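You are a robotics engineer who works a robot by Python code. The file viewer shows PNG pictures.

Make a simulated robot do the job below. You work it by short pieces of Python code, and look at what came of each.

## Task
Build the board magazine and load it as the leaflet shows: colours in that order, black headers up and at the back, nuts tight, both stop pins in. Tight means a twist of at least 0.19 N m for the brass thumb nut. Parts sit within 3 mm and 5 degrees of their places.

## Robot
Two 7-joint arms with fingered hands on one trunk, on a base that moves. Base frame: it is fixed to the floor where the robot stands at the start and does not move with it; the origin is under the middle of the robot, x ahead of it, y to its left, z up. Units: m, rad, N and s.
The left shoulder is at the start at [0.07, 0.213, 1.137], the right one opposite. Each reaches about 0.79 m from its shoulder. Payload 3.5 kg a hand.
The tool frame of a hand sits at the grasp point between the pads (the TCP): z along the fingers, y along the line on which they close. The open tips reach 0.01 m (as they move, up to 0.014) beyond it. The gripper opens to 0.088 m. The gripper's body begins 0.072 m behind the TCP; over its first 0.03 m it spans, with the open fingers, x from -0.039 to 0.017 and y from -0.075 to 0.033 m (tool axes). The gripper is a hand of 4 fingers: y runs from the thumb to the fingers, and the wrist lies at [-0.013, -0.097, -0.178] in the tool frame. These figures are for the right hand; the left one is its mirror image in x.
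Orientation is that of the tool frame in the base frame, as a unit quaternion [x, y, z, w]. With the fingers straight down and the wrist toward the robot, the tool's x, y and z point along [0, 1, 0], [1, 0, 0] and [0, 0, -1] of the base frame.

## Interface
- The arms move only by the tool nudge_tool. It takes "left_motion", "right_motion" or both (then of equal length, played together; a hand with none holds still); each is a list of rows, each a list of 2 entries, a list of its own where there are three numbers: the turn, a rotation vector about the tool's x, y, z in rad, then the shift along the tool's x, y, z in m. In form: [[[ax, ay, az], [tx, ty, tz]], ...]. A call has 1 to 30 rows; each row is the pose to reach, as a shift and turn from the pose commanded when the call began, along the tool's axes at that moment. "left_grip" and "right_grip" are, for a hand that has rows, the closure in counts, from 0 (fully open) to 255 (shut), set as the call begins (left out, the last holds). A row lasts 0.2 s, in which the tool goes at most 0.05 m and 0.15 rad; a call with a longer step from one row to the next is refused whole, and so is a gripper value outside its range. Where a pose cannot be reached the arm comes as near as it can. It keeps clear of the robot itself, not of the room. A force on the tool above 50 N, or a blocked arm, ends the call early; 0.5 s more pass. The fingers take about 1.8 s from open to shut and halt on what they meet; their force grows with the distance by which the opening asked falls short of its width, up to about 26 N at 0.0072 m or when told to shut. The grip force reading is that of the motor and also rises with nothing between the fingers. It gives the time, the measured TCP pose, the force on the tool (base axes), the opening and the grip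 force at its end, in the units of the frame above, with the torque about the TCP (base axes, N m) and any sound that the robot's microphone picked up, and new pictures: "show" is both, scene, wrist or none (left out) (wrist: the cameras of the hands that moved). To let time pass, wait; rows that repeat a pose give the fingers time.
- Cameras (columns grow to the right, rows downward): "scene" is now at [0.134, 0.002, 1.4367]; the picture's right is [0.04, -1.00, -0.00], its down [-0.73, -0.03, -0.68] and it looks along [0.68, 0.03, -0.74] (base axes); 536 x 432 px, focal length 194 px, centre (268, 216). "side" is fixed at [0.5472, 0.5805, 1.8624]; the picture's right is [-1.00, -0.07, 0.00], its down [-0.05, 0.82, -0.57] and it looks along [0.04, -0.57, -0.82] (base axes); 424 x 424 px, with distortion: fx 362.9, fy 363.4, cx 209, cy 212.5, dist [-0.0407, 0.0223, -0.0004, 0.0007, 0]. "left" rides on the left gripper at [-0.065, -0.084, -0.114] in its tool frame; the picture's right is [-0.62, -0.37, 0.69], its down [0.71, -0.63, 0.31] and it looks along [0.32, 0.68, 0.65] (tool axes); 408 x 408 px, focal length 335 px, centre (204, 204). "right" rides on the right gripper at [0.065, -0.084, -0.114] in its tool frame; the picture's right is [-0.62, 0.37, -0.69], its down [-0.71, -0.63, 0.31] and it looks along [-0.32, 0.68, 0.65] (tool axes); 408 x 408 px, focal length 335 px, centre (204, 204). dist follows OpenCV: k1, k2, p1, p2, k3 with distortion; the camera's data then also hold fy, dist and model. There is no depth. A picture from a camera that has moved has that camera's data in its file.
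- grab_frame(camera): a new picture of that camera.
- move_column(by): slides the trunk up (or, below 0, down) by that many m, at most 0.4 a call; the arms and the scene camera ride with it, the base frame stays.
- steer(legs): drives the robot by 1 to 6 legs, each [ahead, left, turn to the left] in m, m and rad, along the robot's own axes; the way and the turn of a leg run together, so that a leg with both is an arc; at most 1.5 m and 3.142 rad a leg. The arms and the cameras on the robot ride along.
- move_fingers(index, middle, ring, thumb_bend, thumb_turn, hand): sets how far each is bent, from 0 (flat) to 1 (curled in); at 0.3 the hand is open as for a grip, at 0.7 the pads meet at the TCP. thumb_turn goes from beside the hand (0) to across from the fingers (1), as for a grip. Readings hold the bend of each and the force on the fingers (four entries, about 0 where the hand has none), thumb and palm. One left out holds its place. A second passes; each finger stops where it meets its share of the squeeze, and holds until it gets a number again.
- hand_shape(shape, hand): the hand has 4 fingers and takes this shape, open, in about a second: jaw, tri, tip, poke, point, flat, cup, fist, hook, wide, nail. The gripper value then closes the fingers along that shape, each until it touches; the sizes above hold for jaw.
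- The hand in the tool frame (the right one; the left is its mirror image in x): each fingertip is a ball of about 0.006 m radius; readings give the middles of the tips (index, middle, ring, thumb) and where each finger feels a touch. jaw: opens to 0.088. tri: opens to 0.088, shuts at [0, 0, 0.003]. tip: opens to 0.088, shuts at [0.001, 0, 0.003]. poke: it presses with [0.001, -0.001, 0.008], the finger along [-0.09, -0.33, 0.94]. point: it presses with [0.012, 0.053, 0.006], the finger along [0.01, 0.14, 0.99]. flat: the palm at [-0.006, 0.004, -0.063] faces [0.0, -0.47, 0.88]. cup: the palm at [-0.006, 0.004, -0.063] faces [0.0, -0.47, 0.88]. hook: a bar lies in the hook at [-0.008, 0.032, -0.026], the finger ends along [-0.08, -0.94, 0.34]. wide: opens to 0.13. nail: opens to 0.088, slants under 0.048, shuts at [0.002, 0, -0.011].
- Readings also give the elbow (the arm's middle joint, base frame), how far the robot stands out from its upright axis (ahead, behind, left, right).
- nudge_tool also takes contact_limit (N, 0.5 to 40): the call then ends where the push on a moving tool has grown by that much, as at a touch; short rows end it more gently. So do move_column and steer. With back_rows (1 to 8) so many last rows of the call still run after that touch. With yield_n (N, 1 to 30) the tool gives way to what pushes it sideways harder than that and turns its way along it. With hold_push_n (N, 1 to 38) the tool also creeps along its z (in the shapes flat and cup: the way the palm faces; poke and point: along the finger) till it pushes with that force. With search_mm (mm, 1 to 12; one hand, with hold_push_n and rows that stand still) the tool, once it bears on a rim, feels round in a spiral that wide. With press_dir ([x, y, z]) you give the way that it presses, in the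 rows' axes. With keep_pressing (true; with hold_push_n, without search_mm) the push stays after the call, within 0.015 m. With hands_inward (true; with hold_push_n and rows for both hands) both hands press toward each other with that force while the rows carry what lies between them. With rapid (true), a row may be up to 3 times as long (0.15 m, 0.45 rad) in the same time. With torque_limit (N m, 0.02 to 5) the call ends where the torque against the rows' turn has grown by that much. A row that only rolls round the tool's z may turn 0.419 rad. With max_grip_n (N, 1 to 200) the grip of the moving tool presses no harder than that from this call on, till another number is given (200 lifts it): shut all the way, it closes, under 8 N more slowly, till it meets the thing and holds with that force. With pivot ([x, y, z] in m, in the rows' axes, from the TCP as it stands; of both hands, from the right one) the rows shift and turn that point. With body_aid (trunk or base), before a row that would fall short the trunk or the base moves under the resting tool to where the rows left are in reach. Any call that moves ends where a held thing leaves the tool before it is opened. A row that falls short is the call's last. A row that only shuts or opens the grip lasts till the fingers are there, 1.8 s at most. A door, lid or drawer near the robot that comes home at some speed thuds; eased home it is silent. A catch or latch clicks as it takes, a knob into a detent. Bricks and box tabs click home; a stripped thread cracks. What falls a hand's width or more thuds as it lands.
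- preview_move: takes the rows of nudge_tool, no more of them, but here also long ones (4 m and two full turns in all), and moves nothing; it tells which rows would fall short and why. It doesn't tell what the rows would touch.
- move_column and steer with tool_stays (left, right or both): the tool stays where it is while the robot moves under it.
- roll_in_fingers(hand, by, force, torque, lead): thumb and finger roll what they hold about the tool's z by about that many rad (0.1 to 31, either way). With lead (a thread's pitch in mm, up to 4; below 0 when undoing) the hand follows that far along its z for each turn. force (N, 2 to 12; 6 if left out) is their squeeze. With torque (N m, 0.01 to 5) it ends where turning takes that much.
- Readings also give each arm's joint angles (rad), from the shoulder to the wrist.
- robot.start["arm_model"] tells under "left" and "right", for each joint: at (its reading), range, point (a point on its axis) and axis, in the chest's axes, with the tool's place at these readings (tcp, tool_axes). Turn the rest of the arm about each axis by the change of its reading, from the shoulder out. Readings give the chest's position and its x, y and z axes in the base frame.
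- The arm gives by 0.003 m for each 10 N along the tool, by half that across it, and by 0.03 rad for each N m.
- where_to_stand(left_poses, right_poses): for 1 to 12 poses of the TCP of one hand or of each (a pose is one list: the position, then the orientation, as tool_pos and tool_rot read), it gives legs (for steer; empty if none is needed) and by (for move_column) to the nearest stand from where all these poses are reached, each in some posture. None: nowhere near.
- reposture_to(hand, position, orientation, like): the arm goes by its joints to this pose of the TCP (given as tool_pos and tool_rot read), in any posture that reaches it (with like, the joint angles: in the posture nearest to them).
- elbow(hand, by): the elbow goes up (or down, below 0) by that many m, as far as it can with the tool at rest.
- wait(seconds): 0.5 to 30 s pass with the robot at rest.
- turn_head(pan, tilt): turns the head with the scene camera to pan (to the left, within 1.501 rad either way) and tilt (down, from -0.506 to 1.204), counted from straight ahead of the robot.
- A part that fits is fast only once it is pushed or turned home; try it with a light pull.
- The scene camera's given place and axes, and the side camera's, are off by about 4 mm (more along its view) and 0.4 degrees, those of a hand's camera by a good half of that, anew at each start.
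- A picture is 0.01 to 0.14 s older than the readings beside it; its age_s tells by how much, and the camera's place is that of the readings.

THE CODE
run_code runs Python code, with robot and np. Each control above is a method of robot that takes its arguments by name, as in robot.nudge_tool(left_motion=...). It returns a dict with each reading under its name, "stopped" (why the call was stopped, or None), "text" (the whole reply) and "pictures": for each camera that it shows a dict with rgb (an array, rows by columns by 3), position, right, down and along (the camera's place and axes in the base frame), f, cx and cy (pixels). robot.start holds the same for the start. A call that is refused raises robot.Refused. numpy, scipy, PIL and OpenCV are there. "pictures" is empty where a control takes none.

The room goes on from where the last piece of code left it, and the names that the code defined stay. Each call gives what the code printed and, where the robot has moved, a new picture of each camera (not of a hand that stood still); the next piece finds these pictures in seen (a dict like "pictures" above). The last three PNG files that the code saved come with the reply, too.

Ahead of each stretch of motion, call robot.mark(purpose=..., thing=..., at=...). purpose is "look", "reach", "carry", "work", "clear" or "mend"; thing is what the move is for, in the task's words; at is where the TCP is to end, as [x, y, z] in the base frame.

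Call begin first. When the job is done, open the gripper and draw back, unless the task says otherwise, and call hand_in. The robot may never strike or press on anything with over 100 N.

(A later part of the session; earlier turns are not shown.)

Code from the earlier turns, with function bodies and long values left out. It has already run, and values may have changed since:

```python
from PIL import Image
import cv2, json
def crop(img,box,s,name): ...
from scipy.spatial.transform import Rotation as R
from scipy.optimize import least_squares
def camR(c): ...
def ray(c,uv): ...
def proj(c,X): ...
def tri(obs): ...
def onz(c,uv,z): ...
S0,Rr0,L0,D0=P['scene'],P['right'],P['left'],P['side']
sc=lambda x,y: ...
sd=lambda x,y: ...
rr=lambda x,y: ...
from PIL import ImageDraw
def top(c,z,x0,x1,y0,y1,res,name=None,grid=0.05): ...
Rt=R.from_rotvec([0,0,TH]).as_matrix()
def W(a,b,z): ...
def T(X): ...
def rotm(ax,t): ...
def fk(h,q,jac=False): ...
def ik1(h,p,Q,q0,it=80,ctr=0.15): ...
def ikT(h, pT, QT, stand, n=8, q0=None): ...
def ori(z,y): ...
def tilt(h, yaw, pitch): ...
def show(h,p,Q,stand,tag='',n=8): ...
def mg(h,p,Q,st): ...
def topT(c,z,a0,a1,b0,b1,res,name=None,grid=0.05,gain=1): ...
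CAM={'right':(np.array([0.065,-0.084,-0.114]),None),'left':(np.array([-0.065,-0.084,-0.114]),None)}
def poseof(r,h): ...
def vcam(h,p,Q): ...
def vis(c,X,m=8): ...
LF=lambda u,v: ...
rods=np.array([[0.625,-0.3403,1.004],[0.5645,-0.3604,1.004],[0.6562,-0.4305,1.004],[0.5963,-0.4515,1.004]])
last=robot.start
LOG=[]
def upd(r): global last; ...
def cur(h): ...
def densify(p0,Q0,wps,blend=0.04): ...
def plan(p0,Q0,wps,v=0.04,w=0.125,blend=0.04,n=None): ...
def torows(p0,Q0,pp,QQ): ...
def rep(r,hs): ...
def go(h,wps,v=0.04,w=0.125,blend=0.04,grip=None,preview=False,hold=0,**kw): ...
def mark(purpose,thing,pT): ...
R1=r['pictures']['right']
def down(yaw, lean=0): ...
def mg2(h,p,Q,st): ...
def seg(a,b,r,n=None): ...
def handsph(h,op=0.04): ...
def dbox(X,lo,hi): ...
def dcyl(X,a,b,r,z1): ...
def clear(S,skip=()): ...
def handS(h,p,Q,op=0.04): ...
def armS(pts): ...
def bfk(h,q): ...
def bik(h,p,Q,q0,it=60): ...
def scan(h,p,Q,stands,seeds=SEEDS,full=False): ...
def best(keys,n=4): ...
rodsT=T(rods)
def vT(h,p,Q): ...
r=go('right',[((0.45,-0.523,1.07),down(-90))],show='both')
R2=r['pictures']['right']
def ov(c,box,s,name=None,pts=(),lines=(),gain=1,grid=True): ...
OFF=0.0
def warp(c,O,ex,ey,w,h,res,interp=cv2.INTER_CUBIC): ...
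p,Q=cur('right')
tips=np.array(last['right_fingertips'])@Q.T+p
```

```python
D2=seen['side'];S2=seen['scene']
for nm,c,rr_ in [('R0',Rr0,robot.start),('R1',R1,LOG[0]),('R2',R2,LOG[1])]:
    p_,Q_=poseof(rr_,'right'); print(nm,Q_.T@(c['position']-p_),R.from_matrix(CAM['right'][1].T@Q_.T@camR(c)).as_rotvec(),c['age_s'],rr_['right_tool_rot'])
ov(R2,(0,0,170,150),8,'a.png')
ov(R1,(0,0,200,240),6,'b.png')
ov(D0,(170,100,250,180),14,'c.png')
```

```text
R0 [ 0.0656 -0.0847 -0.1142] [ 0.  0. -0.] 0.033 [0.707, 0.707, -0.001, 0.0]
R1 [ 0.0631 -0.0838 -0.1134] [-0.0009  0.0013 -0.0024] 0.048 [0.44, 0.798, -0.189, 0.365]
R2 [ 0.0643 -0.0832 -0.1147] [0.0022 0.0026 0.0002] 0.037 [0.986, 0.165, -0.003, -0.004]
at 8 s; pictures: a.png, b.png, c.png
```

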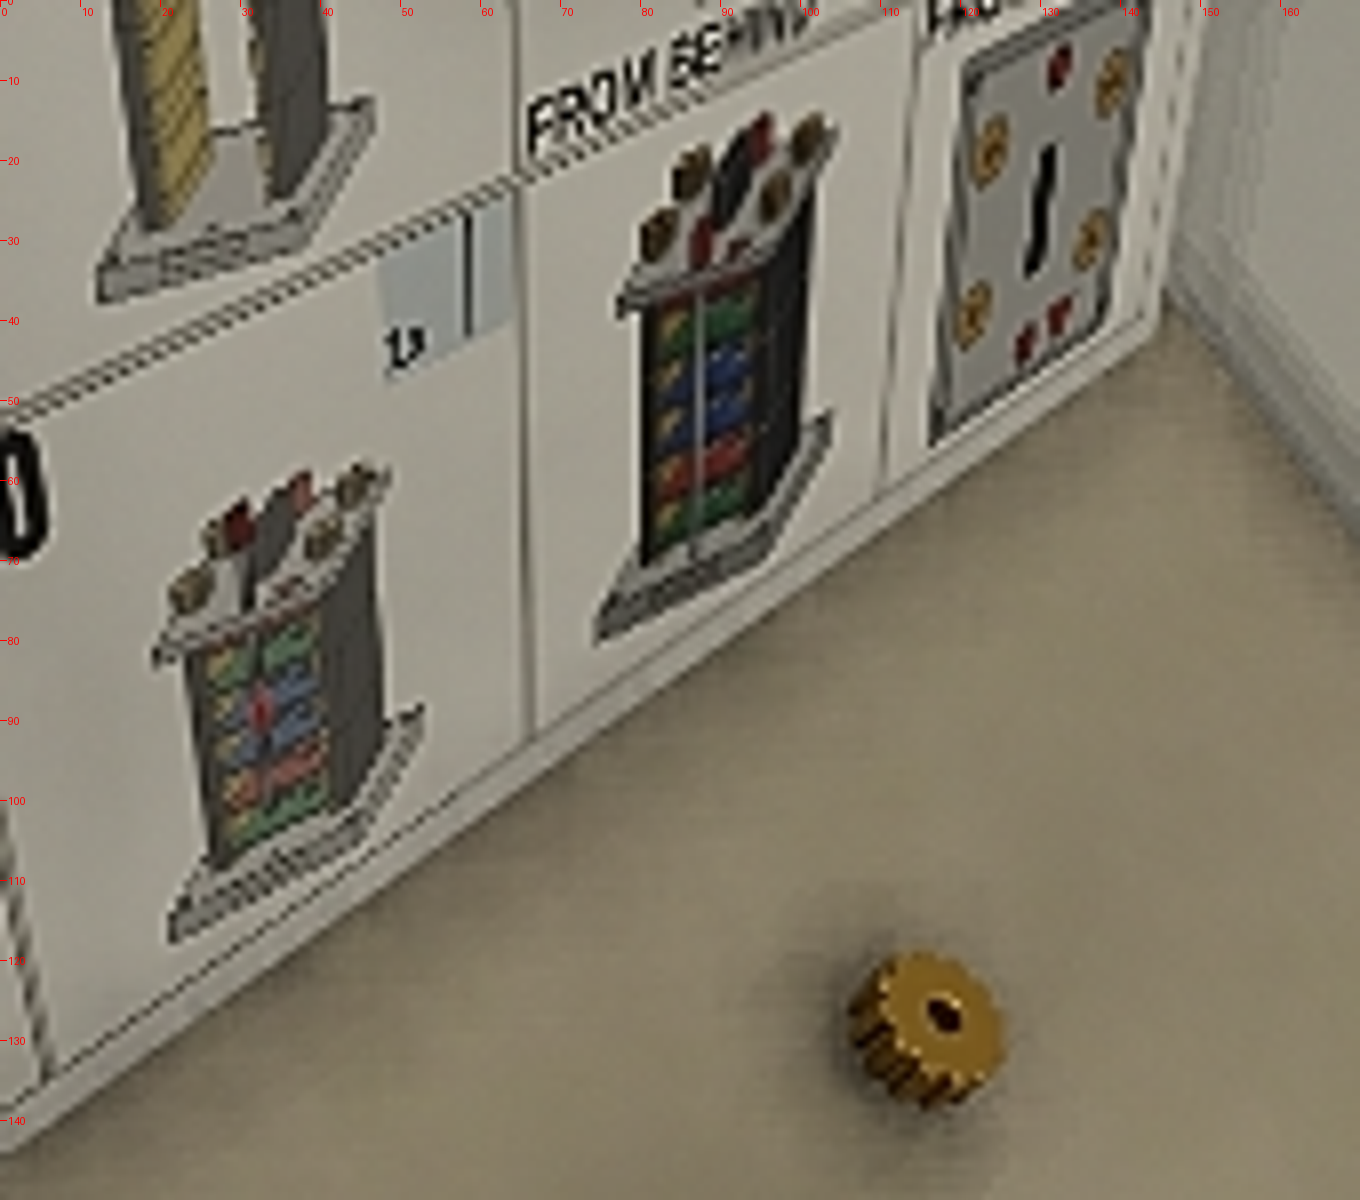

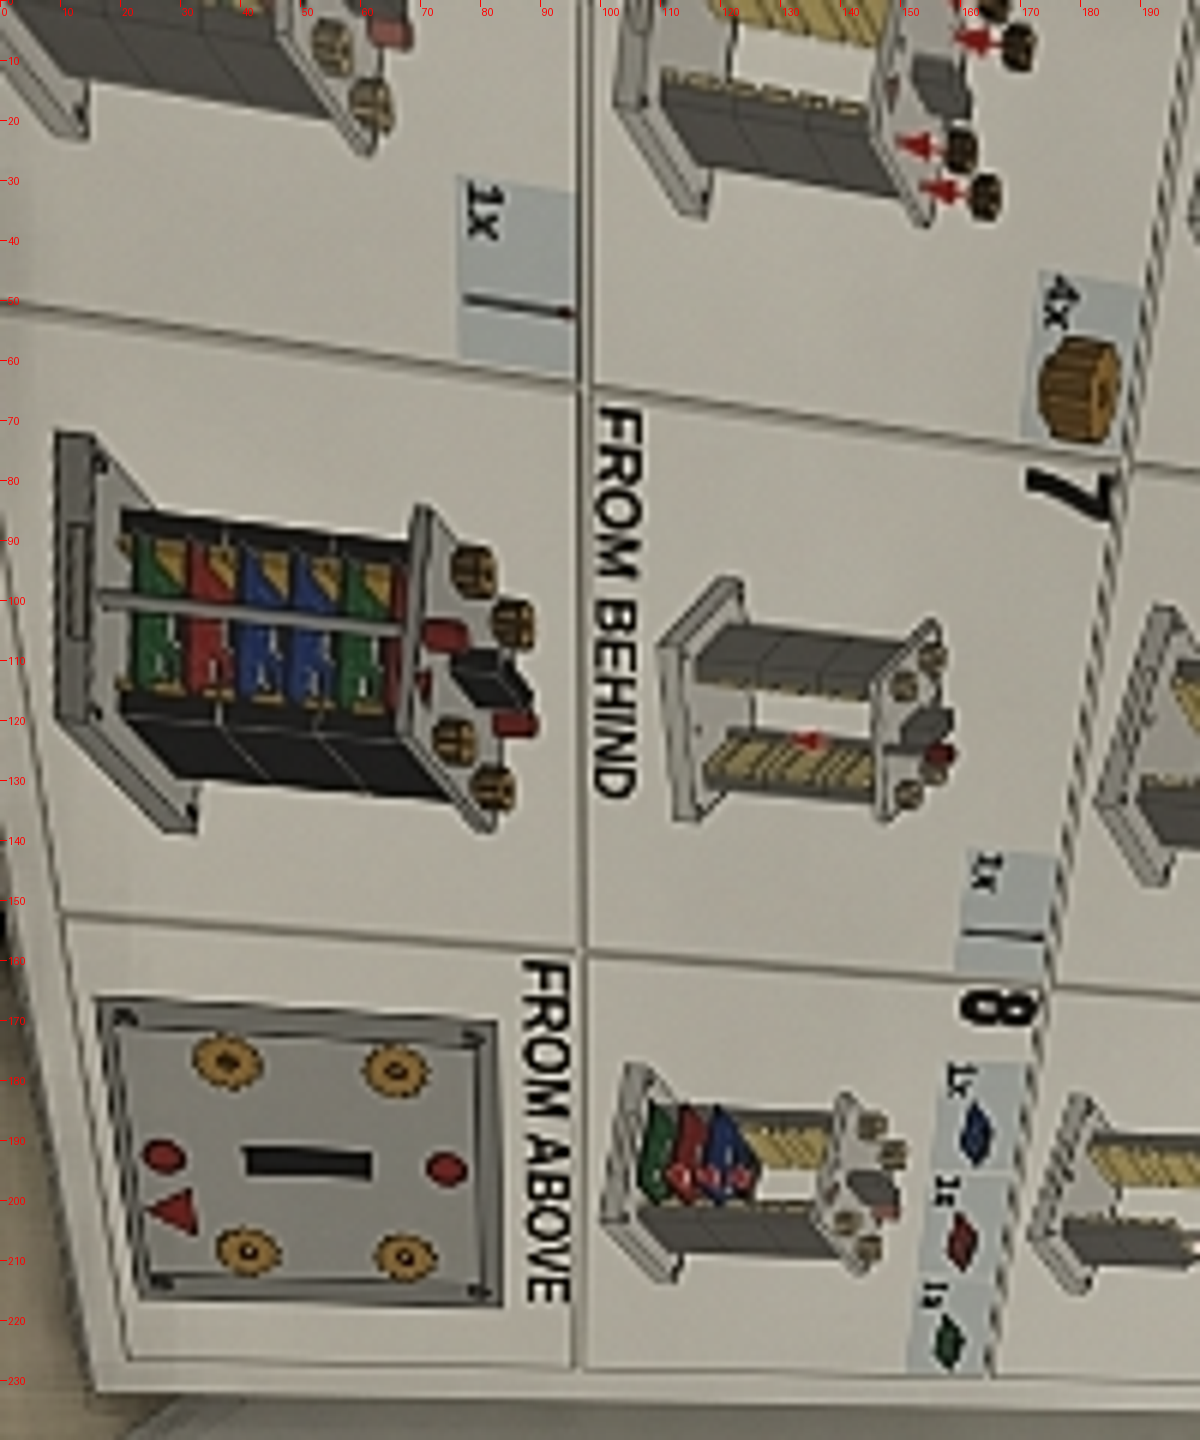

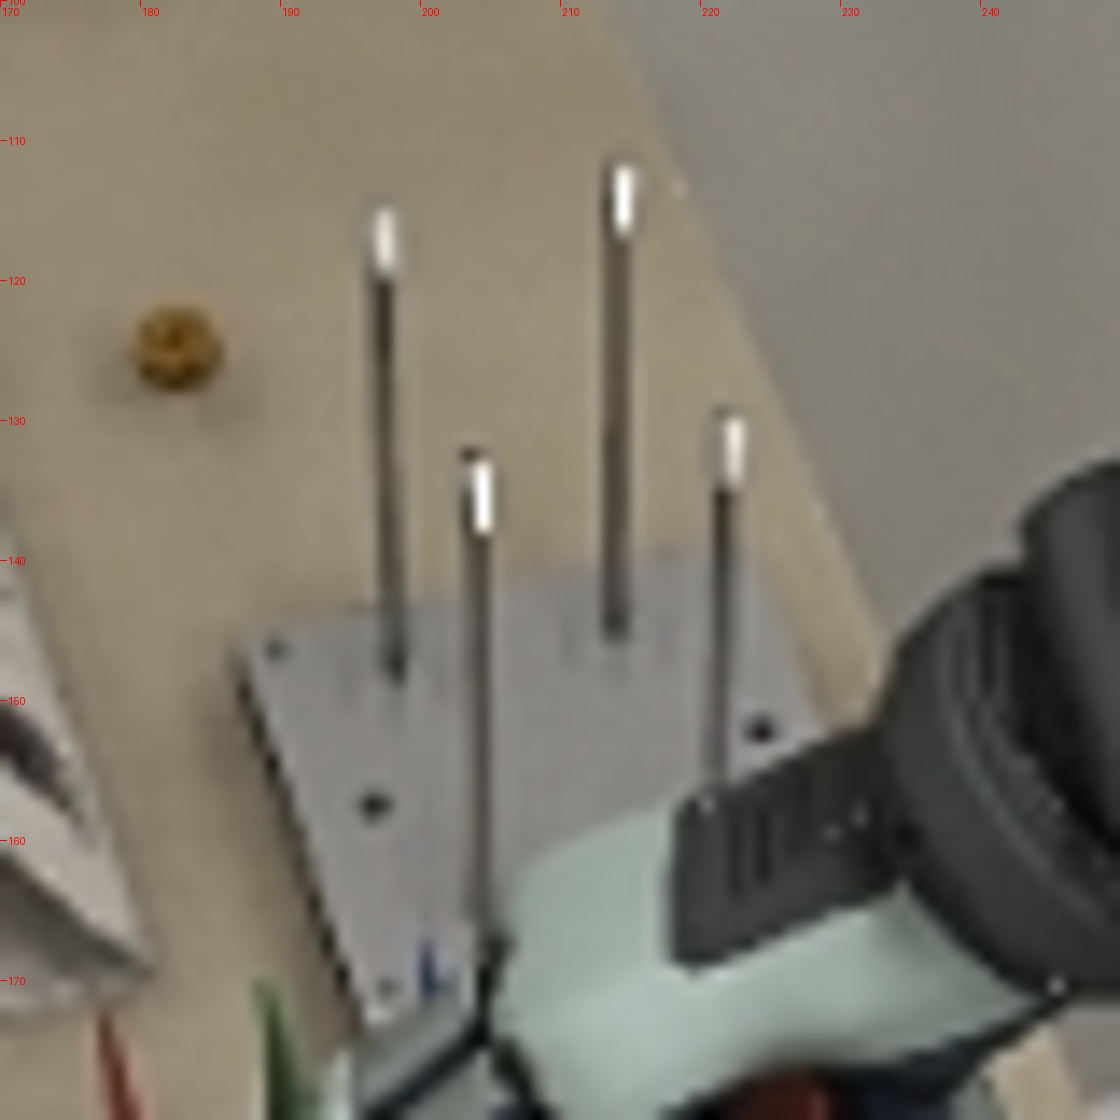

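```python
PICS={'R0':('right',Rr0),'R1':('right',R1),'R2':('right',R2),'D0':('side',D0),'S0':('scene',S0)}
OB=[]
def add(pic,box0,s,d,sig=0.5):
    for k,(x,y) in d.items(): OB.append((pic,k,np.array([box0[0]+x/s,box0[1]+y/s]),sig))
add('R0',(20,90),7,dict(tBL=(876,121),tFL=(772,398),tBR=(1281,432),tFR=(1227,703),fBL=(433,497),fFL=(321,741),fBR=(798,715),fFR=(720,950)),0.7)
add('R0',(20,90),7,dict(hB=(647,551),hF=(484,968),sBL=(405,347),sFL=(163,847),sFR=(742,1128),n1=(1269,904),g23=(1243,657),g13=(970,480)),0.3)
add('R2',(0,120),5,dict(tBR=(750,178),tFR=(1005,482),tBL=(330,638),tFL=(728,987),fBR=(297,478),fFR=(511,677),fFL=(211,1053)),0.6)
add('R2',(0,120),5,dict(hB=(55,574),hF=(473,932),sBR=(248,325),sFR=(661,721),sFL=(294,1252)),0.3)
add('R2',(0,0),8,dict(g23=(530,741),g13=(48,1080),g22=(519,181),g33=(881,497),rdT=(1059,67),rdB=(1026,345),n1=(943,1016),lBR=(1153,338)),0.5)
add('R1',(0,0),6,dict(g22=(585,388),g33=(63,914),rdT=(446,1169),rdB=(164,1157),lBR=(97,1390)),0.5)
add('D0',(170,100),14,dict(tBL=(477,456),tFL=(728,413),tBR=(382,205),tFR=(618,163),n1=(176,338)),0.6)
add('D0',(170,100),14,dict(hB=(375,805),hF=(761,731),sBR=(275,650),sBL=(387,987)),0.3)
add('S0',(120,110),4,dict(hB=(986,453),hF=(1061,540),n1=(1137,406),tBL=(1023,353),tFL=(1078,403),tBR=(1121,329),tFR=(1179,378),lBR=(1220,337),wg=(341,448),bg=(634,238),p1=(736,237),p2=(787,228),lTR=(1241,67),lTL=(906,124),lBL=(916,417)),0.6)
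add('D0',(50,40),4,dict(wg=(537,1157),bg=(108,764),p1=(370,573),p2=(358,520),lTR=(245,60),lTL=(318,342),lBL=(522,516)),0.6)
add('R0',(0,0),3,dict(lTR=(1078,402),lBL=(314,386)),0.7)
PICS['L0']=('left',L0)
add('L0',(204,0),6,dict(bg=(401,600),p1=(872,308),p2=(1014,55)),0.8)
CN=['right','left','side','scene']
DELTA={k:np.zeros(6) for k in CN}
def corr(c,d):
    M=camR(c); c2=dict(c); c2['position']=np.array(c['position'])+M@d[:3]; M=M@R.from_rotvec(d[3:]).as_matrix()
    c2['right'],c2['down'],c2['along']=M.T; return c2
def magpts(m):
    ca,cb,yw,da,db,zt,zb,dp=m;Rm=R.from_rotvec([0,0,yw]).as_matrix();o={}
    for n,(i,j) in dict(BL=(1,1),FL=(-1,1),BR=(1,-1),FR=(-1,-1)).items():
        o['t'+n]=np.array([ca,cb,0])+Rm@[i*da/2,j*db/2,zt];o['f'+n]=np.array([ca,cb,0])+Rm@[i*da/2,j*db/2,zb]
    o['hB']=np.array([ca,cb,0])+Rm@[dp,0,zb];o['hF']=np.array([ca,cb,0])+Rm@[-dp,0,zb];return o
MAG=np.array([0.4505,-0.571,0,0.064,0.096,1.004,0.838,0.053]);FREE={}
def BA(pn=(0.0005,0.0012),verbose=True):
    global MAG
    names=sorted({o[1] for o in OB}-set(magpts(MAG)));pk=[k for k in PICS]
    for n in names:
        if n not in FREE: FREE[n]=T(tri([(PICS[o[0]][1],o[2]) for o in OB if o[1]==n])[0])
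    x0=np.r_[np.concatenate([DELTA[k] for k in CN]),MAG,np.concatenate([FREE[n] for n in names]),np.zeros(6*len(pk))]
    def un(x):
        pts=magpts(x[24:32]);pts.update({n:x[32+3*i:35+3*i] for i,n in enumerate(names)});e=x[32+3*len(names):].reshape(-1,6)
        cams={k:corr(PICS[k][1],x[:24].reshape(4,6)[CN.index(PICS[k][0])]+e[i]) for i,k in enumerate(pk)};return pts,cams,e
    sg=np.array([[.0015]*3+[.003]*3,[.0015]*3+[.003]*3,[.003,.003,.006]+[.005]*3,[.003,.003,.006]+[.005]*3])
    def f(x):
        pts,cams,e=un(x);res=[]
        for k in pk:
            oo=[o for o in OB if o[0]==k]
            if oo: res.append(((proj(cams[k],np.array([pts[o[1]] for o in oo])@Rt.T)-np.array([o[2] for o in oo]))/np.array([o[3] for o in oo])[:,None]).ravel())
        return np.r_[np.concatenate(res),x[:24]/sg.ravel(),(e/np.r_[[pn[0]]*3,[pn[1]]*3]).ravel()]
    s=least_squares(f,x0,x_scale=0.001,loss='soft_l1',f_scale=2);x=s.x
    sd_=np.sqrt(np.diag(np.linalg.inv(s.jac.T@s.jac)))
    for i,k in enumerate(CN): DELTA[k]=x[6*i:6*i+6]
    MAG=x[24:32];pts,cams,e=un(x)
    for n in names: FREE[n]=pts[n]
    if verbose:
        print('cost',s.cost,'n',len(s.fun)-len(x))
        for i,k in enumerate(CN): print(k,np.round(DELTA[k]*1000,1),'+-',np.round(sd_[6*i:6*i+6]*1000,1))
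        print('MAG',MAG,'+-',np.round(sd_[24:32]*1000,1))
        for i,k in enumerate(pk): print(k,np.round(e[i]*1000,1),[(o[1],np.round(proj(cams[k],W(*pts[o[1]]))-o[2],1).tolist()) for o in OB if o[0]==k and np.abs(proj(cams[k],W(*pts[o[1]]))-o[2]).max()>1.8*o[3]])
    return cams
BA((1e-5,1e-5));cams=BA();print(FREE)
```

```text
cost 115.85455751147295 n 89
right [ 1.1  0.9  0.7  0.5 -4.3  4.8] +- [1.2 0.9 0.7 2.  1.8 2.3]
left [ 0.4  0.3 -0.1 -0.6  1.   0.4] +- [1.3 1.3 1.4 2.5 2.6 2.9]
side [ 0.5  0.8 -7.3 -3.5 -3.9  5.7] +- [2.7 2.7 5.3 2.3 2.1 3.5]
scene [ 1.6  2.8 -3.3  1.8 -0.5  3.2] +- [2.3 2.4 3.1 3.  2.7 3.2]
MAG [ 0.4504 -0.5738 -0.0011  0.0644  0.0963  1.0011  0.8331  0.0555] +- [0.5 0.5 4.1 0.5 0.6 1.5 2.1 0.7]
R0 [ 0. -0.  0.  0.  0. -0.] [('fBL', [-0.8, 1.5]), ('fFL', [-0.7, 1.3]), ('fBR', [-0.8, 1.3]), ('hB', [0.3, -1.3]), ('hF', [0.8, -2.0])]
R1 [ 0.  0. -0. -0.  0. -0.] []
R2 [-0.  0. -0. -0. -0.  0.] [('tFR', [2.6, -0.1]), ('tBL', [1.3, 0.2]), ('fBR', [0.9, 1.8]), ('fFR', [0.6, 1.5]), ('fFL', [1.8, 0.9]), ('hB', [-2.3, -1.6]), ('hF', [-2.3, -1.8])]
D0 [ 0.  0. -0. -0. -0.  0.] [('hB', [-0.6, 0.3]), ('hF', [-0.6, -0.0])]
S0 [ 0.  0. -0.  0. -0.  0.] []
L0 [ 0.  0. -0. -0.  0.  0.] []
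cost 112.43427994165405 n 89
right [ 0.8  0.5  1.3  0.9 -5.2  5.2] +- [1.3 0.9 1.1 2.1 2.3 2.5]
left [ 0.2  0.3  0.  -0.7  0.4  0.2] +- [1.3 1.3 1.4 2.6 2.6 2.9]
side [ 0.5  0.8 -6.9 -3.8 -4.4  5.4] +- [2.7 2.7 5.4 2.6 2.4 3.6]
scene [ 1.5  2.4 -2.3  2.  -1.   3.1] +- [2.4 2.4 3.2 3.1 2.9 3.3]
MAG [ 0.4514 -0.5733 -0.001   0.0642  0.096   1.0009  0.8329  0.0556] +- [0.8 0.9 4.2 0.5 0.6 1.7 2.4 0.7]
R0 [-0.1 -0.1  0.2  0.8  0.9 -0. ] [('fBL', [-0.8, 1.7]), ('fFL', [-0.7, 1.4]), ('fBR', [-0.9, 1.5]), ('hB', [0.2, -1.1]), ('hF', [0.7, -1.8])]
R1 [ 0.   0.1 -0.  -0.2  0.3 -0.4] []
R2 [ 0.1  0.1 -0.1 -0.4 -2.5  1.1] [('tFR', [2.8, -0.2]), ('fBR', [1.1, 2.1]), ('fFR', [0.9, 1.7]), ('fFL', [2.1, 1.0]), ('hB', [-2.2, -1.4]), ('hF', [-1.9, -1.6])]
D0 [ 0.   0.  -0.  -0.2 -0.2  0.3] [('hB', [-0.6, 0.3]), ('hF', [-0.6, -0.0])]
S0 [ 0.   0.1 -0.   0.1 -0.1  0.2] []
L0 [ 0.   0.   0.  -0.1  0.1  0. ] []
{'bg': array([ 0.9751, -0.3558,  0.8343]), 'g13': array([ 0.5822, -0.6492,  0.8307]), 'g22': array([ 0.6296, -0.7508,  0.9058]), 'g23': array([ 0.5863, -0.7501,  0.8308]), 'g33': array([ 0.5905, -0.8545,  0.8283]), 'lBL': array([ 0.5759, -0.5402,  0.8229]), 'lBR': array([ 0.5914, -0.9653,  0.8205]), 'lTL': array([ 0.7251, -0.5346,  1.0839]), 'lTR': array([ 0.738 , -0.9537,  1.0813]), 'n1': array([ 0.5156, -0.7761,  0.8308]), 'p1': array([ 0.7249, -0.3715,  0.9892]), 'p2': array([ 0.7253, -0.4278,  0.9883]), 'rdB': array([ 0.5983, -0.9057,  0.8373]), 'rdT': array([ 0.6238, -0.9049,  0.882 ]), 'sBL': array([ 0.5171, -0.5069,  0.8336]), 'sBR': array([ 0.5163, -0.6427,  0.8295]), 'sFL': array([ 0.3856, -0.5067,  0.8344]), 'sFR': array([ 0.3854, -0.6398,  0.8332]), 'wg': array([0.7   , 0.0582, 0.8348])}
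at 8 s; pictures: none, as the robot has not moved
```

```python
OB=[(p_,{'hB':'HB','hF':'HF'}.get(n,n),uv,s) for p_,n,uv,s in OB]
BA((1e-5,1e-5));cams=BA();print({k:v for k,v in FREE.items() if k[0] in 'Hsnl'})
def circ(c,r,n=24,ax=((1,0,0),(0,1,0))):
    t=np.linspace(0,2*np.pi,n);return np.array(c)+r*np.cos(t)[:,None]*np.array(ax[0])+r*np.sin(t)[:,None]*np.array(ax[1])
mp=magpts(MAG)
ov(cams['R2'],(0,130,230,380),6,'a.png',lines=[circ(mp[k],0.003) for k in mp if k[0] in 'tf'])
ov(R2,(30,200,220,340),7,'b.png')
```

```text
Traceback (most recent call last):
  File "code18", line 3, in <module>
    BA((1e-5,1e-5));cams=BA();print({k:v for k,v in FREE.items() if k[0] in 'Hsnl'})
    ~~^^^^^^^^^^^^^
  File "code17", line 47, in BA
    sd_=np.sqrt(np.diag(np.linalg.inv(s.jac.T@s.jac)))
                        ~~~~~~~~~~~~~^^^^^^^^^^^^^^^
numpy.linalg.LinAlgError: Singular matrix
at 8 s; pictures: none, as the robot has not moved
```

```python
import inspect
_inv=np.linalg.inv
def BA(pn=(0.0005,0.0012),verbose=True):
    global MAG
    names=sorted({o[1] for o in OB}-set(magpts(MAG)));pk=[k for k in PICS]
    for n in names:
        if n not in FREE: FREE[n]=T(tri([(PICS[o[0]][1],o[2]) for o in OB if o[1]==n])[0])
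    x0=np.r_[np.concatenate([DELTA[k] for k in CN]),MAG,np.concatenate([FREE[n] for n in names]),np.zeros(6*len(pk))]
    def un(x):
        pts=magpts(x[24:32]);pts.update({n:x[32+3*i:35+3*i] for i,n in enumerate(names)});e=x[32+3*len(names):].reshape(-1,6)
        cams={k:corr(PICS[k][1],x[:24].reshape(4,6)[CN.index(PICS[k][0])]+e[i]) for i,k in enumerate(pk)};return pts,cams,e
    sg=np.array([[.0015]*3+[.003]*3,[.0015]*3+[.003]*3,[.003,.003,.006]+[.005]*3,[.003,.003,.006]+[.005]*3])
    G={k:[o for o in OB if o[0]==k] for k in pk}
    def f(x):
        pts,cams,e=un(x);res=[]
        for k in pk:
            oo=G[k]
            if oo: res.append(((proj(cams[k],np.array([pts[o[1]] for o in oo])@Rt.T)-np.array([o[2] for o in oo]))/np.array([o[3] for o in oo])[:,None]).ravel())
        return np.r_[np.concatenate(res),x[:24]/sg.ravel(),(e/np.r_[[pn[0]]*3,[pn[1]]*3]).ravel(),(x[31]-0.0555)/0.01]
    s=least_squares(f,x0,x_scale=0.001,loss='soft_l1',f_scale=2);x=s.x
    sd_=np.sqrt(np.diag(np.linalg.pinv(s.jac.T@s.jac)))
    for i,k in enumerate(CN): DELTA[k]=x[6*i:6*i+6]
    MAG=x[24:32];pts,cams,e=un(x)
    for n in names: FREE[n]=pts[n]
    if verbose:
        print('cost',s.cost,'n',len(s.fun)-len(x))
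        for i,k in enumerate(CN): print(k,np.round(DELTA[k]*1000,1),'+-',np.round(sd_[6*i:6*i+6]*1000,1))
        print('MAG',MAG,'+-',np.round(sd_[24:32]*1000,1))
        for i,k in enumerate(pk): print(k,np.round(e[i]*1000,1),[(o[1],np.round(proj(cams[k],W(*pts[o[1]]))-o[2],1).tolist()) for o in G[k] if np.abs(proj(cams[k],W(*pts[o[1]]))-o[2]).max()>1.8*o[3]])
    return cams
BA((1e-5,1e-5));cams=BA();print({k:v for k,v in FREE.items() if k[0] in 'Hsnl'})
def circ(c,r,n=24,ax=((1,0,0),(0,1,0))):
    t=np.linspace(0,2*np.pi,n);return np.array(c)+r*np.cos(t)[:,None]*np.array(ax[0])+r*np.sin(t)[:,None]*np.array(ax[1])
mp=magpts(MAG)
ov(cams['R2'],(0,130,230,380),6,'a.png',lines=[circ(mp[k],0.003) for k in mp if k[0] in 'tf'])
ov(R2,(30,200,220,340),7,'b.png')
```

```text
cost 18.734824727923545 n 84
right [ 0.5 -1.   0.5 -0.7 -0.7 -1. ] +- [1.1 0.8 0.6 1.9 1.5 1.9]
left [ 0.4  0.2 -0.2 -0.8  1.2  0.4] +- [1.3 1.3 1.4 2.5 2.6 2.9]
side [-0.3  1.2 -5.9 -1.8 -2.2  1.9] +- [2.7 2.7 5.1 2.3 2.  3.2]
scene [ 1.3  1.7 -3.2  0.2  0.5  0.1] +- [2.3 2.3 3.  2.9 2.7 3. ]
MAG [ 0.4521 -0.5739  0.0041  0.0642  0.0961  1.0024  0.8365  0.0555] +- [ 0.4  0.5  3.9  0.4  0.5  1.4  2.  10. ]
R0 [-0. -0.  0.  0. -0. -0.] []
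R1 [-0.  0. -0. -0. -0. -0.] []
R2 [ 0. -0. -0. -0.  0.  0.] [('tFR', [1.7, -0.7]), ('tFL', [-1.4, 0.2])]
D0 [-0.  0. -0. -0. -0.  0.] []
S0 [ 0.  0. -0.  0.  0.  0.] []
L0 [ 0.  0. -0. -0.  0.  0.] []
cost 18.171558549160466 n 84
right [ 0.5 -0.8  0.3 -0.6 -0.4 -1. ] +- [1.2 0.9 1.  2.  1.9 2. ]
left [ 0.4  0.2 -0.2 -0.7  1.2  0.3] +- [1.4 1.3 1.4 2.6 2.7 2.9]
side [-0.3  1.1 -5.3 -1.5 -1.9  1.9] +- [2.7 2.7 5.  2.5 2.3 3.3]
scene [ 1.3  1.6 -3.1  0.2  0.6  0. ] +- [2.3 2.3 3.1 3.  2.9 3.1]
MAG [ 0.4519 -0.5736  0.0036  0.0641  0.096   1.0028  0.8372  0.0555] +- [ 0.8  0.8  4.   0.5  0.6  1.6  2.3 10. ]
R0 [ 0.  -0.1  0.2  0.4 -0.3 -0.2] []
R1 [-0.1  0.  -0.  -0.1 -0.1 -0.1] []
R2 [ 0.1  0.  -0.1 -0.5  0.4  0.2] [('tFR', [1.6, -0.7]), ('tFL', [-1.4, 0.2])]
D0 [-0.   0.  -0.  -0.1 -0.1  0.1] []
S0 [ 0.  0. -0.  0.  0.  0.] []
L0 [ 0.   0.  -0.  -0.1  0.2  0.1] []
{'lBL': array([ 0.5736, -0.5406,  0.8254]), 'lBR': array([ 0.5893, -0.9627,  0.8245]), 'lTL': array([ 0.7234, -0.5335,  1.0857]), 'lTR': array([ 0.7366, -0.9505,  1.0847]), 'n1': array([ 0.5139, -0.7753,  0.8347]), 'sBL': array([ 0.5147, -0.5074,  0.8364]), 'sBR': array([ 0.5144, -0.6422,  0.8332]), 'sFL': array([ 0.384 , -0.5076,  0.8375]), 'sFR': array([ 0.3841, -0.6401,  0.8371]), 'HB': array([ 0.5028, -0.5739,  0.836 ]), 'HF': array([ 0.3914, -0.574 ,  0.8359])}
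at 8 s; pictures: a.png, b.png
```

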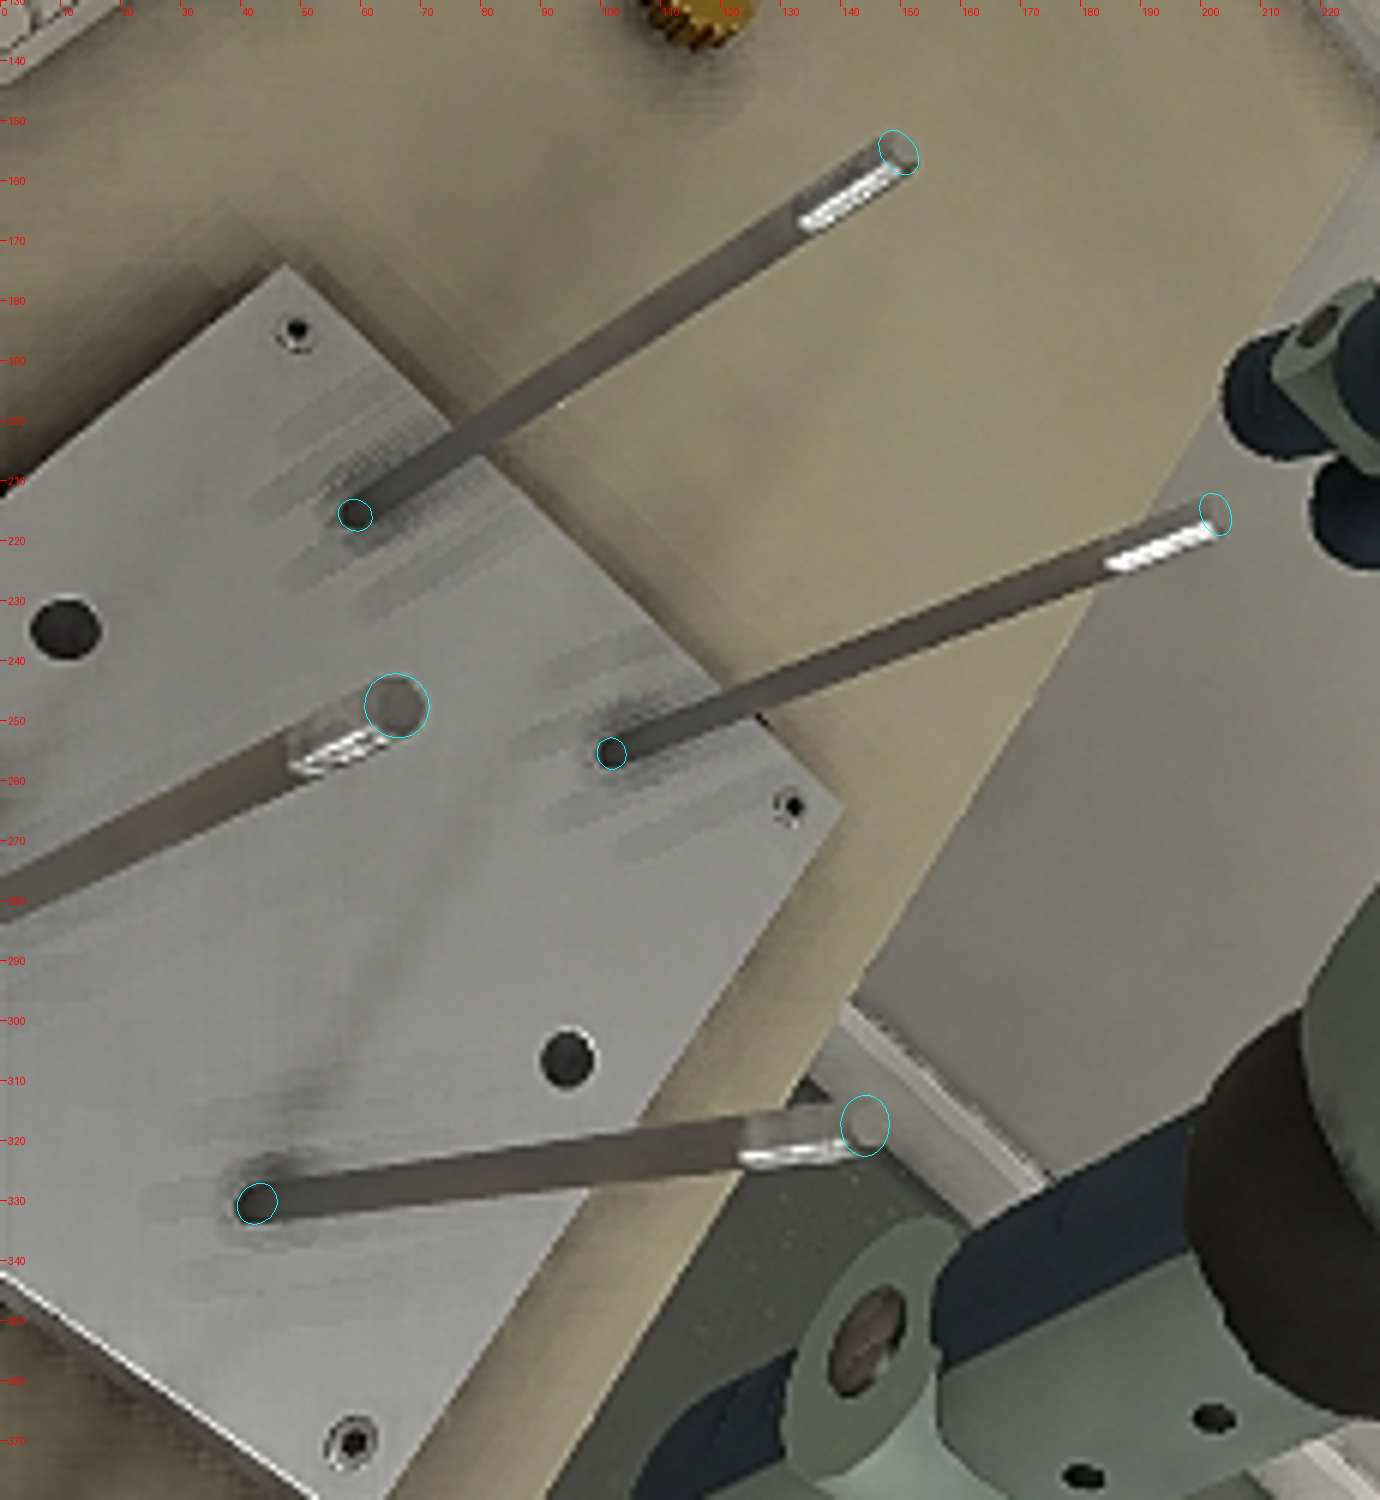

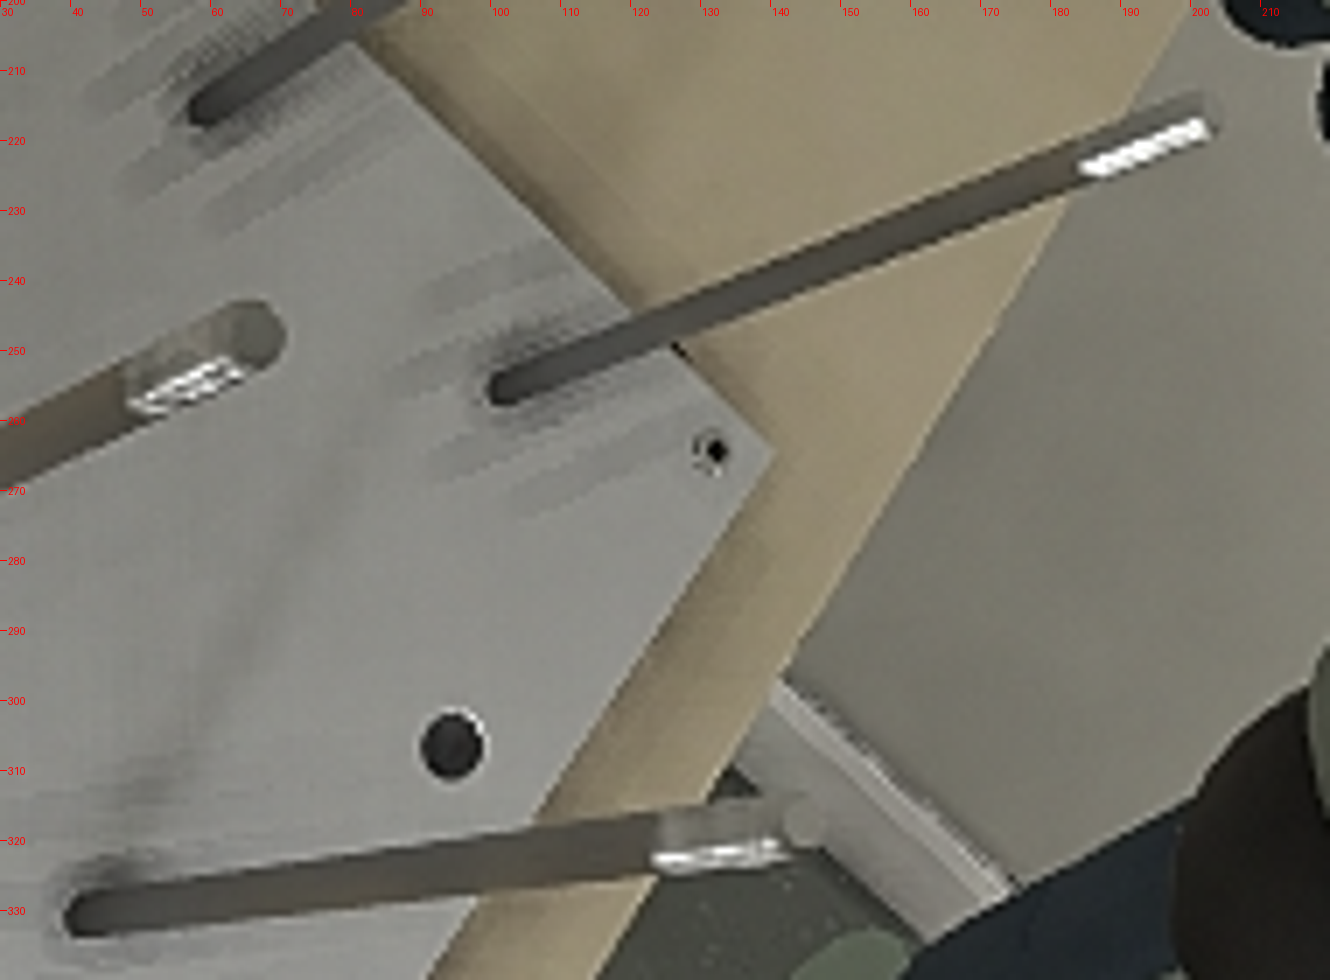

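```python
def C(c,kind): return corr(c,DELTA[kind])
def onT(c,uv,z): return T(onz(c,uv,z))
ZT=0.8245
topT(C(D2,'side'),ZT+0.048,0.36,0.62,-0.36,0.08,0.0003,'a.png',0.02,1.6)
topT(C(S2,'scene'),ZT+0.048,0.36,0.64,-0.36,0.3,0.00045,'b.png',0.02,1.6)
```

```text
at 8 s; pictures: a.png, b.png
```

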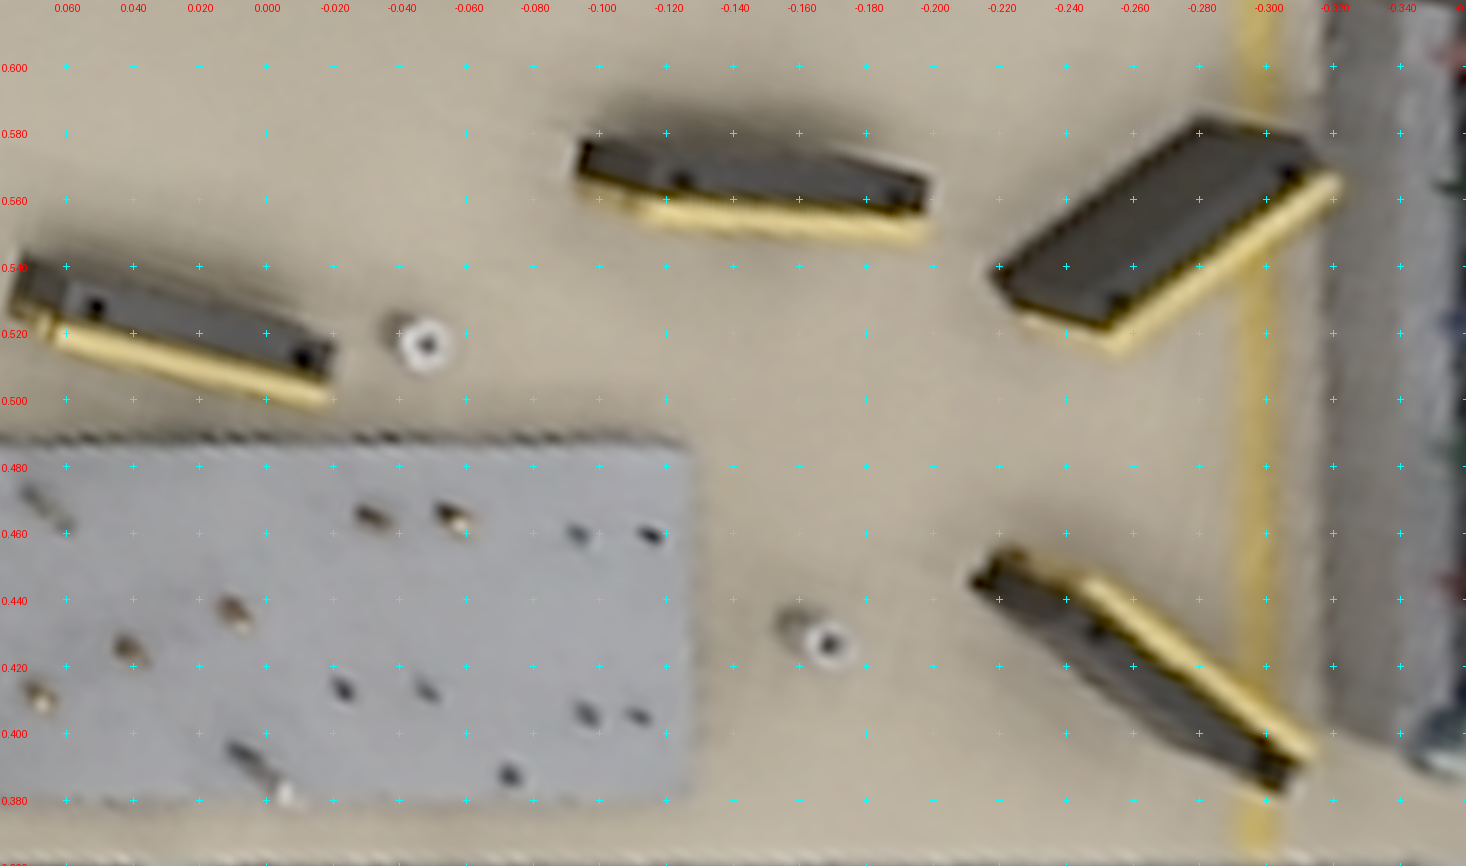

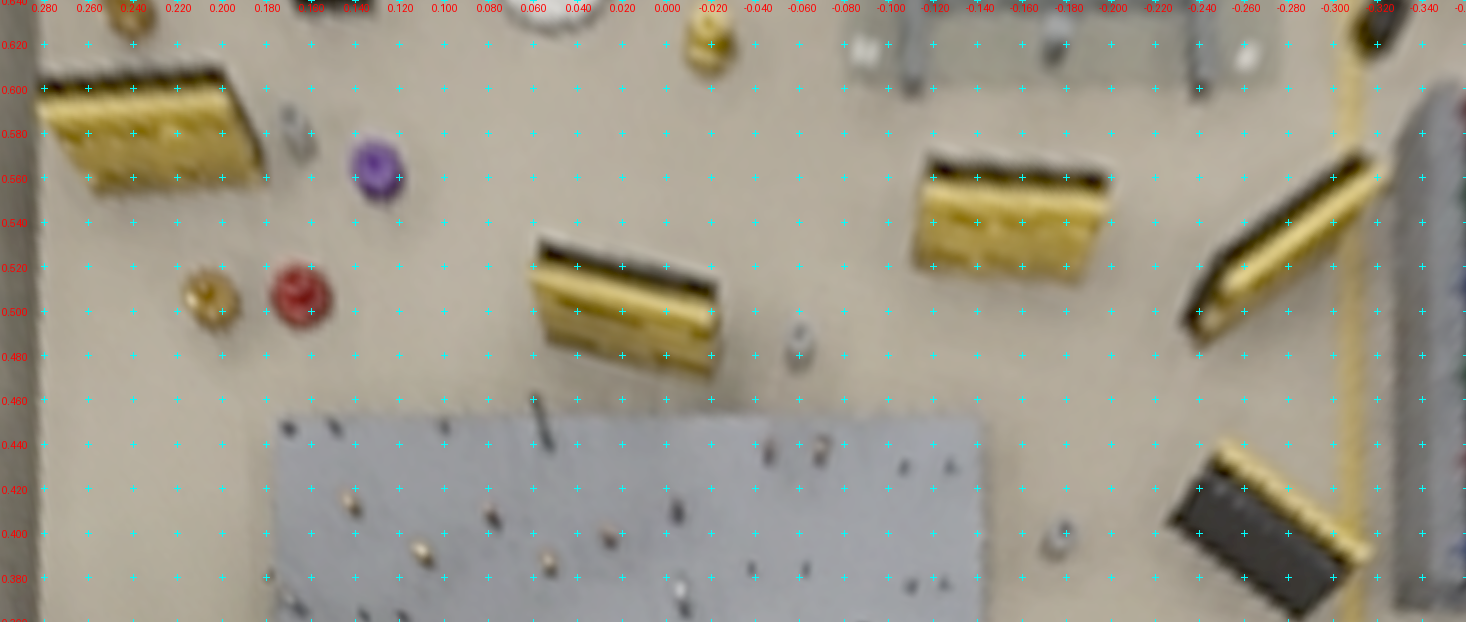

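```python
MOUNT={'right':(np.array([0.0648,-0.084,-0.1141]),CAM['right'][1]),'left':(np.array([-0.065,-0.084,-0.114]),CAM['left'][1])}
def nomR(h):
    if h=='right': M=np.array([[-0.62,0.37,-0.69],[-0.71,-0.63,0.31],[-0.32,0.68,0.65]]).T
    return M
MS={'right':[],'left':[]}
def addmount(h,r):
    if h in r['pictures']:
        c=r['pictures'][h];p_,Q_=poseof(r,h);MS[h].append((Q_.T@(c['position']-p_),Q_.T@camR(c)))
        al=[(m[0],m[1]) for m in MS[h]]+[(m[0]*[-1,1,1],np.diag([-1,1,1])@m[1]@np.diag([-1,1,1])) for m in MS['left' if h=='right' else 'right']]
        MOUNT[h]=(np.mean([m[0] for m in al],0),R.from_matrix(np.array([m[1] for m in al])).mean().as_matrix())
addmount('left',robot.start)
for r_ in [robot.start]+LOG: addmount('right',r_)
print(MOUNT['right'])
def campose(h,c):
    Q=camR(c)@MOUNT[h][1].T; return T(np.array(c['position'])-Q@MOUNT[h][0]),Rt.T@Q
def cur(h):
    if h in last['pictures']: return campose(h,last['pictures'][h])
    return campose(h,robot.grab_frame(camera=h)['pictures'][h])
def upd(r):
    global last
    last=r; LOG.append(r)
    for h in ('right','left'): addmount(h,r)
    return r
g=robot.grab_frame(camera='right'); print(g.keys()); print(campose('right',g['pictures']['right']),campose('right',R2)[0])
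mark('reach','guide block',(0.419,-0.270,0.86))
r=go('right',[((0.43,-0.33,1.04),down(-50)),((0.419,-0.270,0.97),down(-35.4)),((0.419,-0.270,0.91),None)],grip=105,show='both')
R3=r['pictures']['right']
```

```text
(array([ 0.0645, -0.0837, -0.1144]), array([[-0.6199, -0.715 , -0.3232],
       [ 0.3686, -0.629 ,  0.6844],
       [-0.6927,  0.3052,  0.6535]]))
dict_keys(['stopped', 'text', 'taken', 'pictures'])
(array([ 0.4496, -0.5251,  1.0699]), array([[ 1.    ,  0.0033, -0.0046],
       [ 0.0034, -1.    ,  0.0061],
       [-0.0046, -0.0061, -1.    ]])) [ 0.4496 -0.5251  1.0699]
right t10.8 T [ 0.4189 -0.2695  0.9091] F [ 0.4 -1.2  0.6] M [0.   0.   0.03] w 0.0535 gf 0.0 ff [0.0, 0.1, 0.0, 0.0, 0.1, 0.0] q [ 2.48 -0.18  0.41  2.12  0.52  0.18  0.64] stopped: None
    right joints allow a turn about the tool's z of: [0.349, -4.189]
    err mm [ 0.4  1.5 -1.8] deg [-0.32  0.1   0.  ]
at 11 s; pictures: scene, right, side
```

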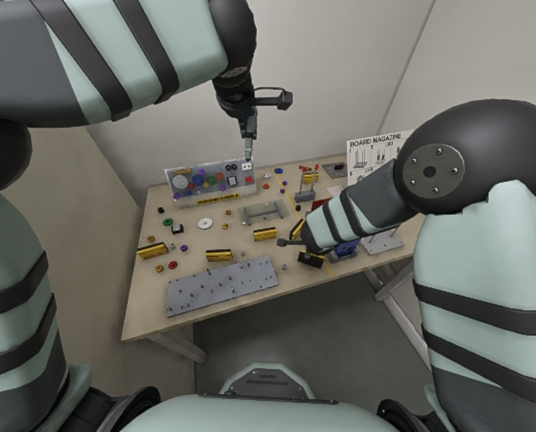

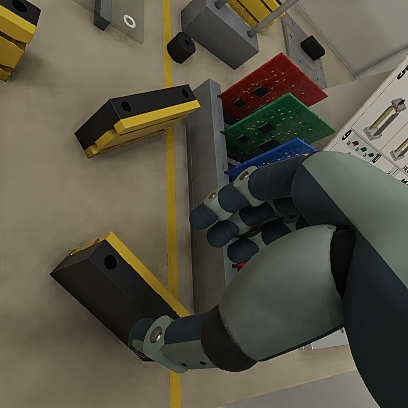

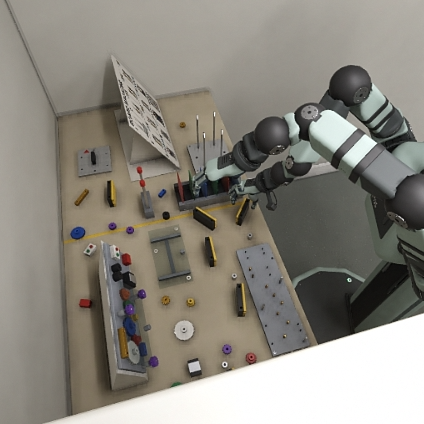

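```python
ov(R3,(40,220,200,380),8,'a.png',gain=2.2)
ov(R3,(65,70,215,170),9,'b.png',gain=2.2)
ov(R3,(200,30,350,180),8,'c.png',gain=1.6)
```

```text
at 11 s; pictures: a.png, b.png, c.png
```

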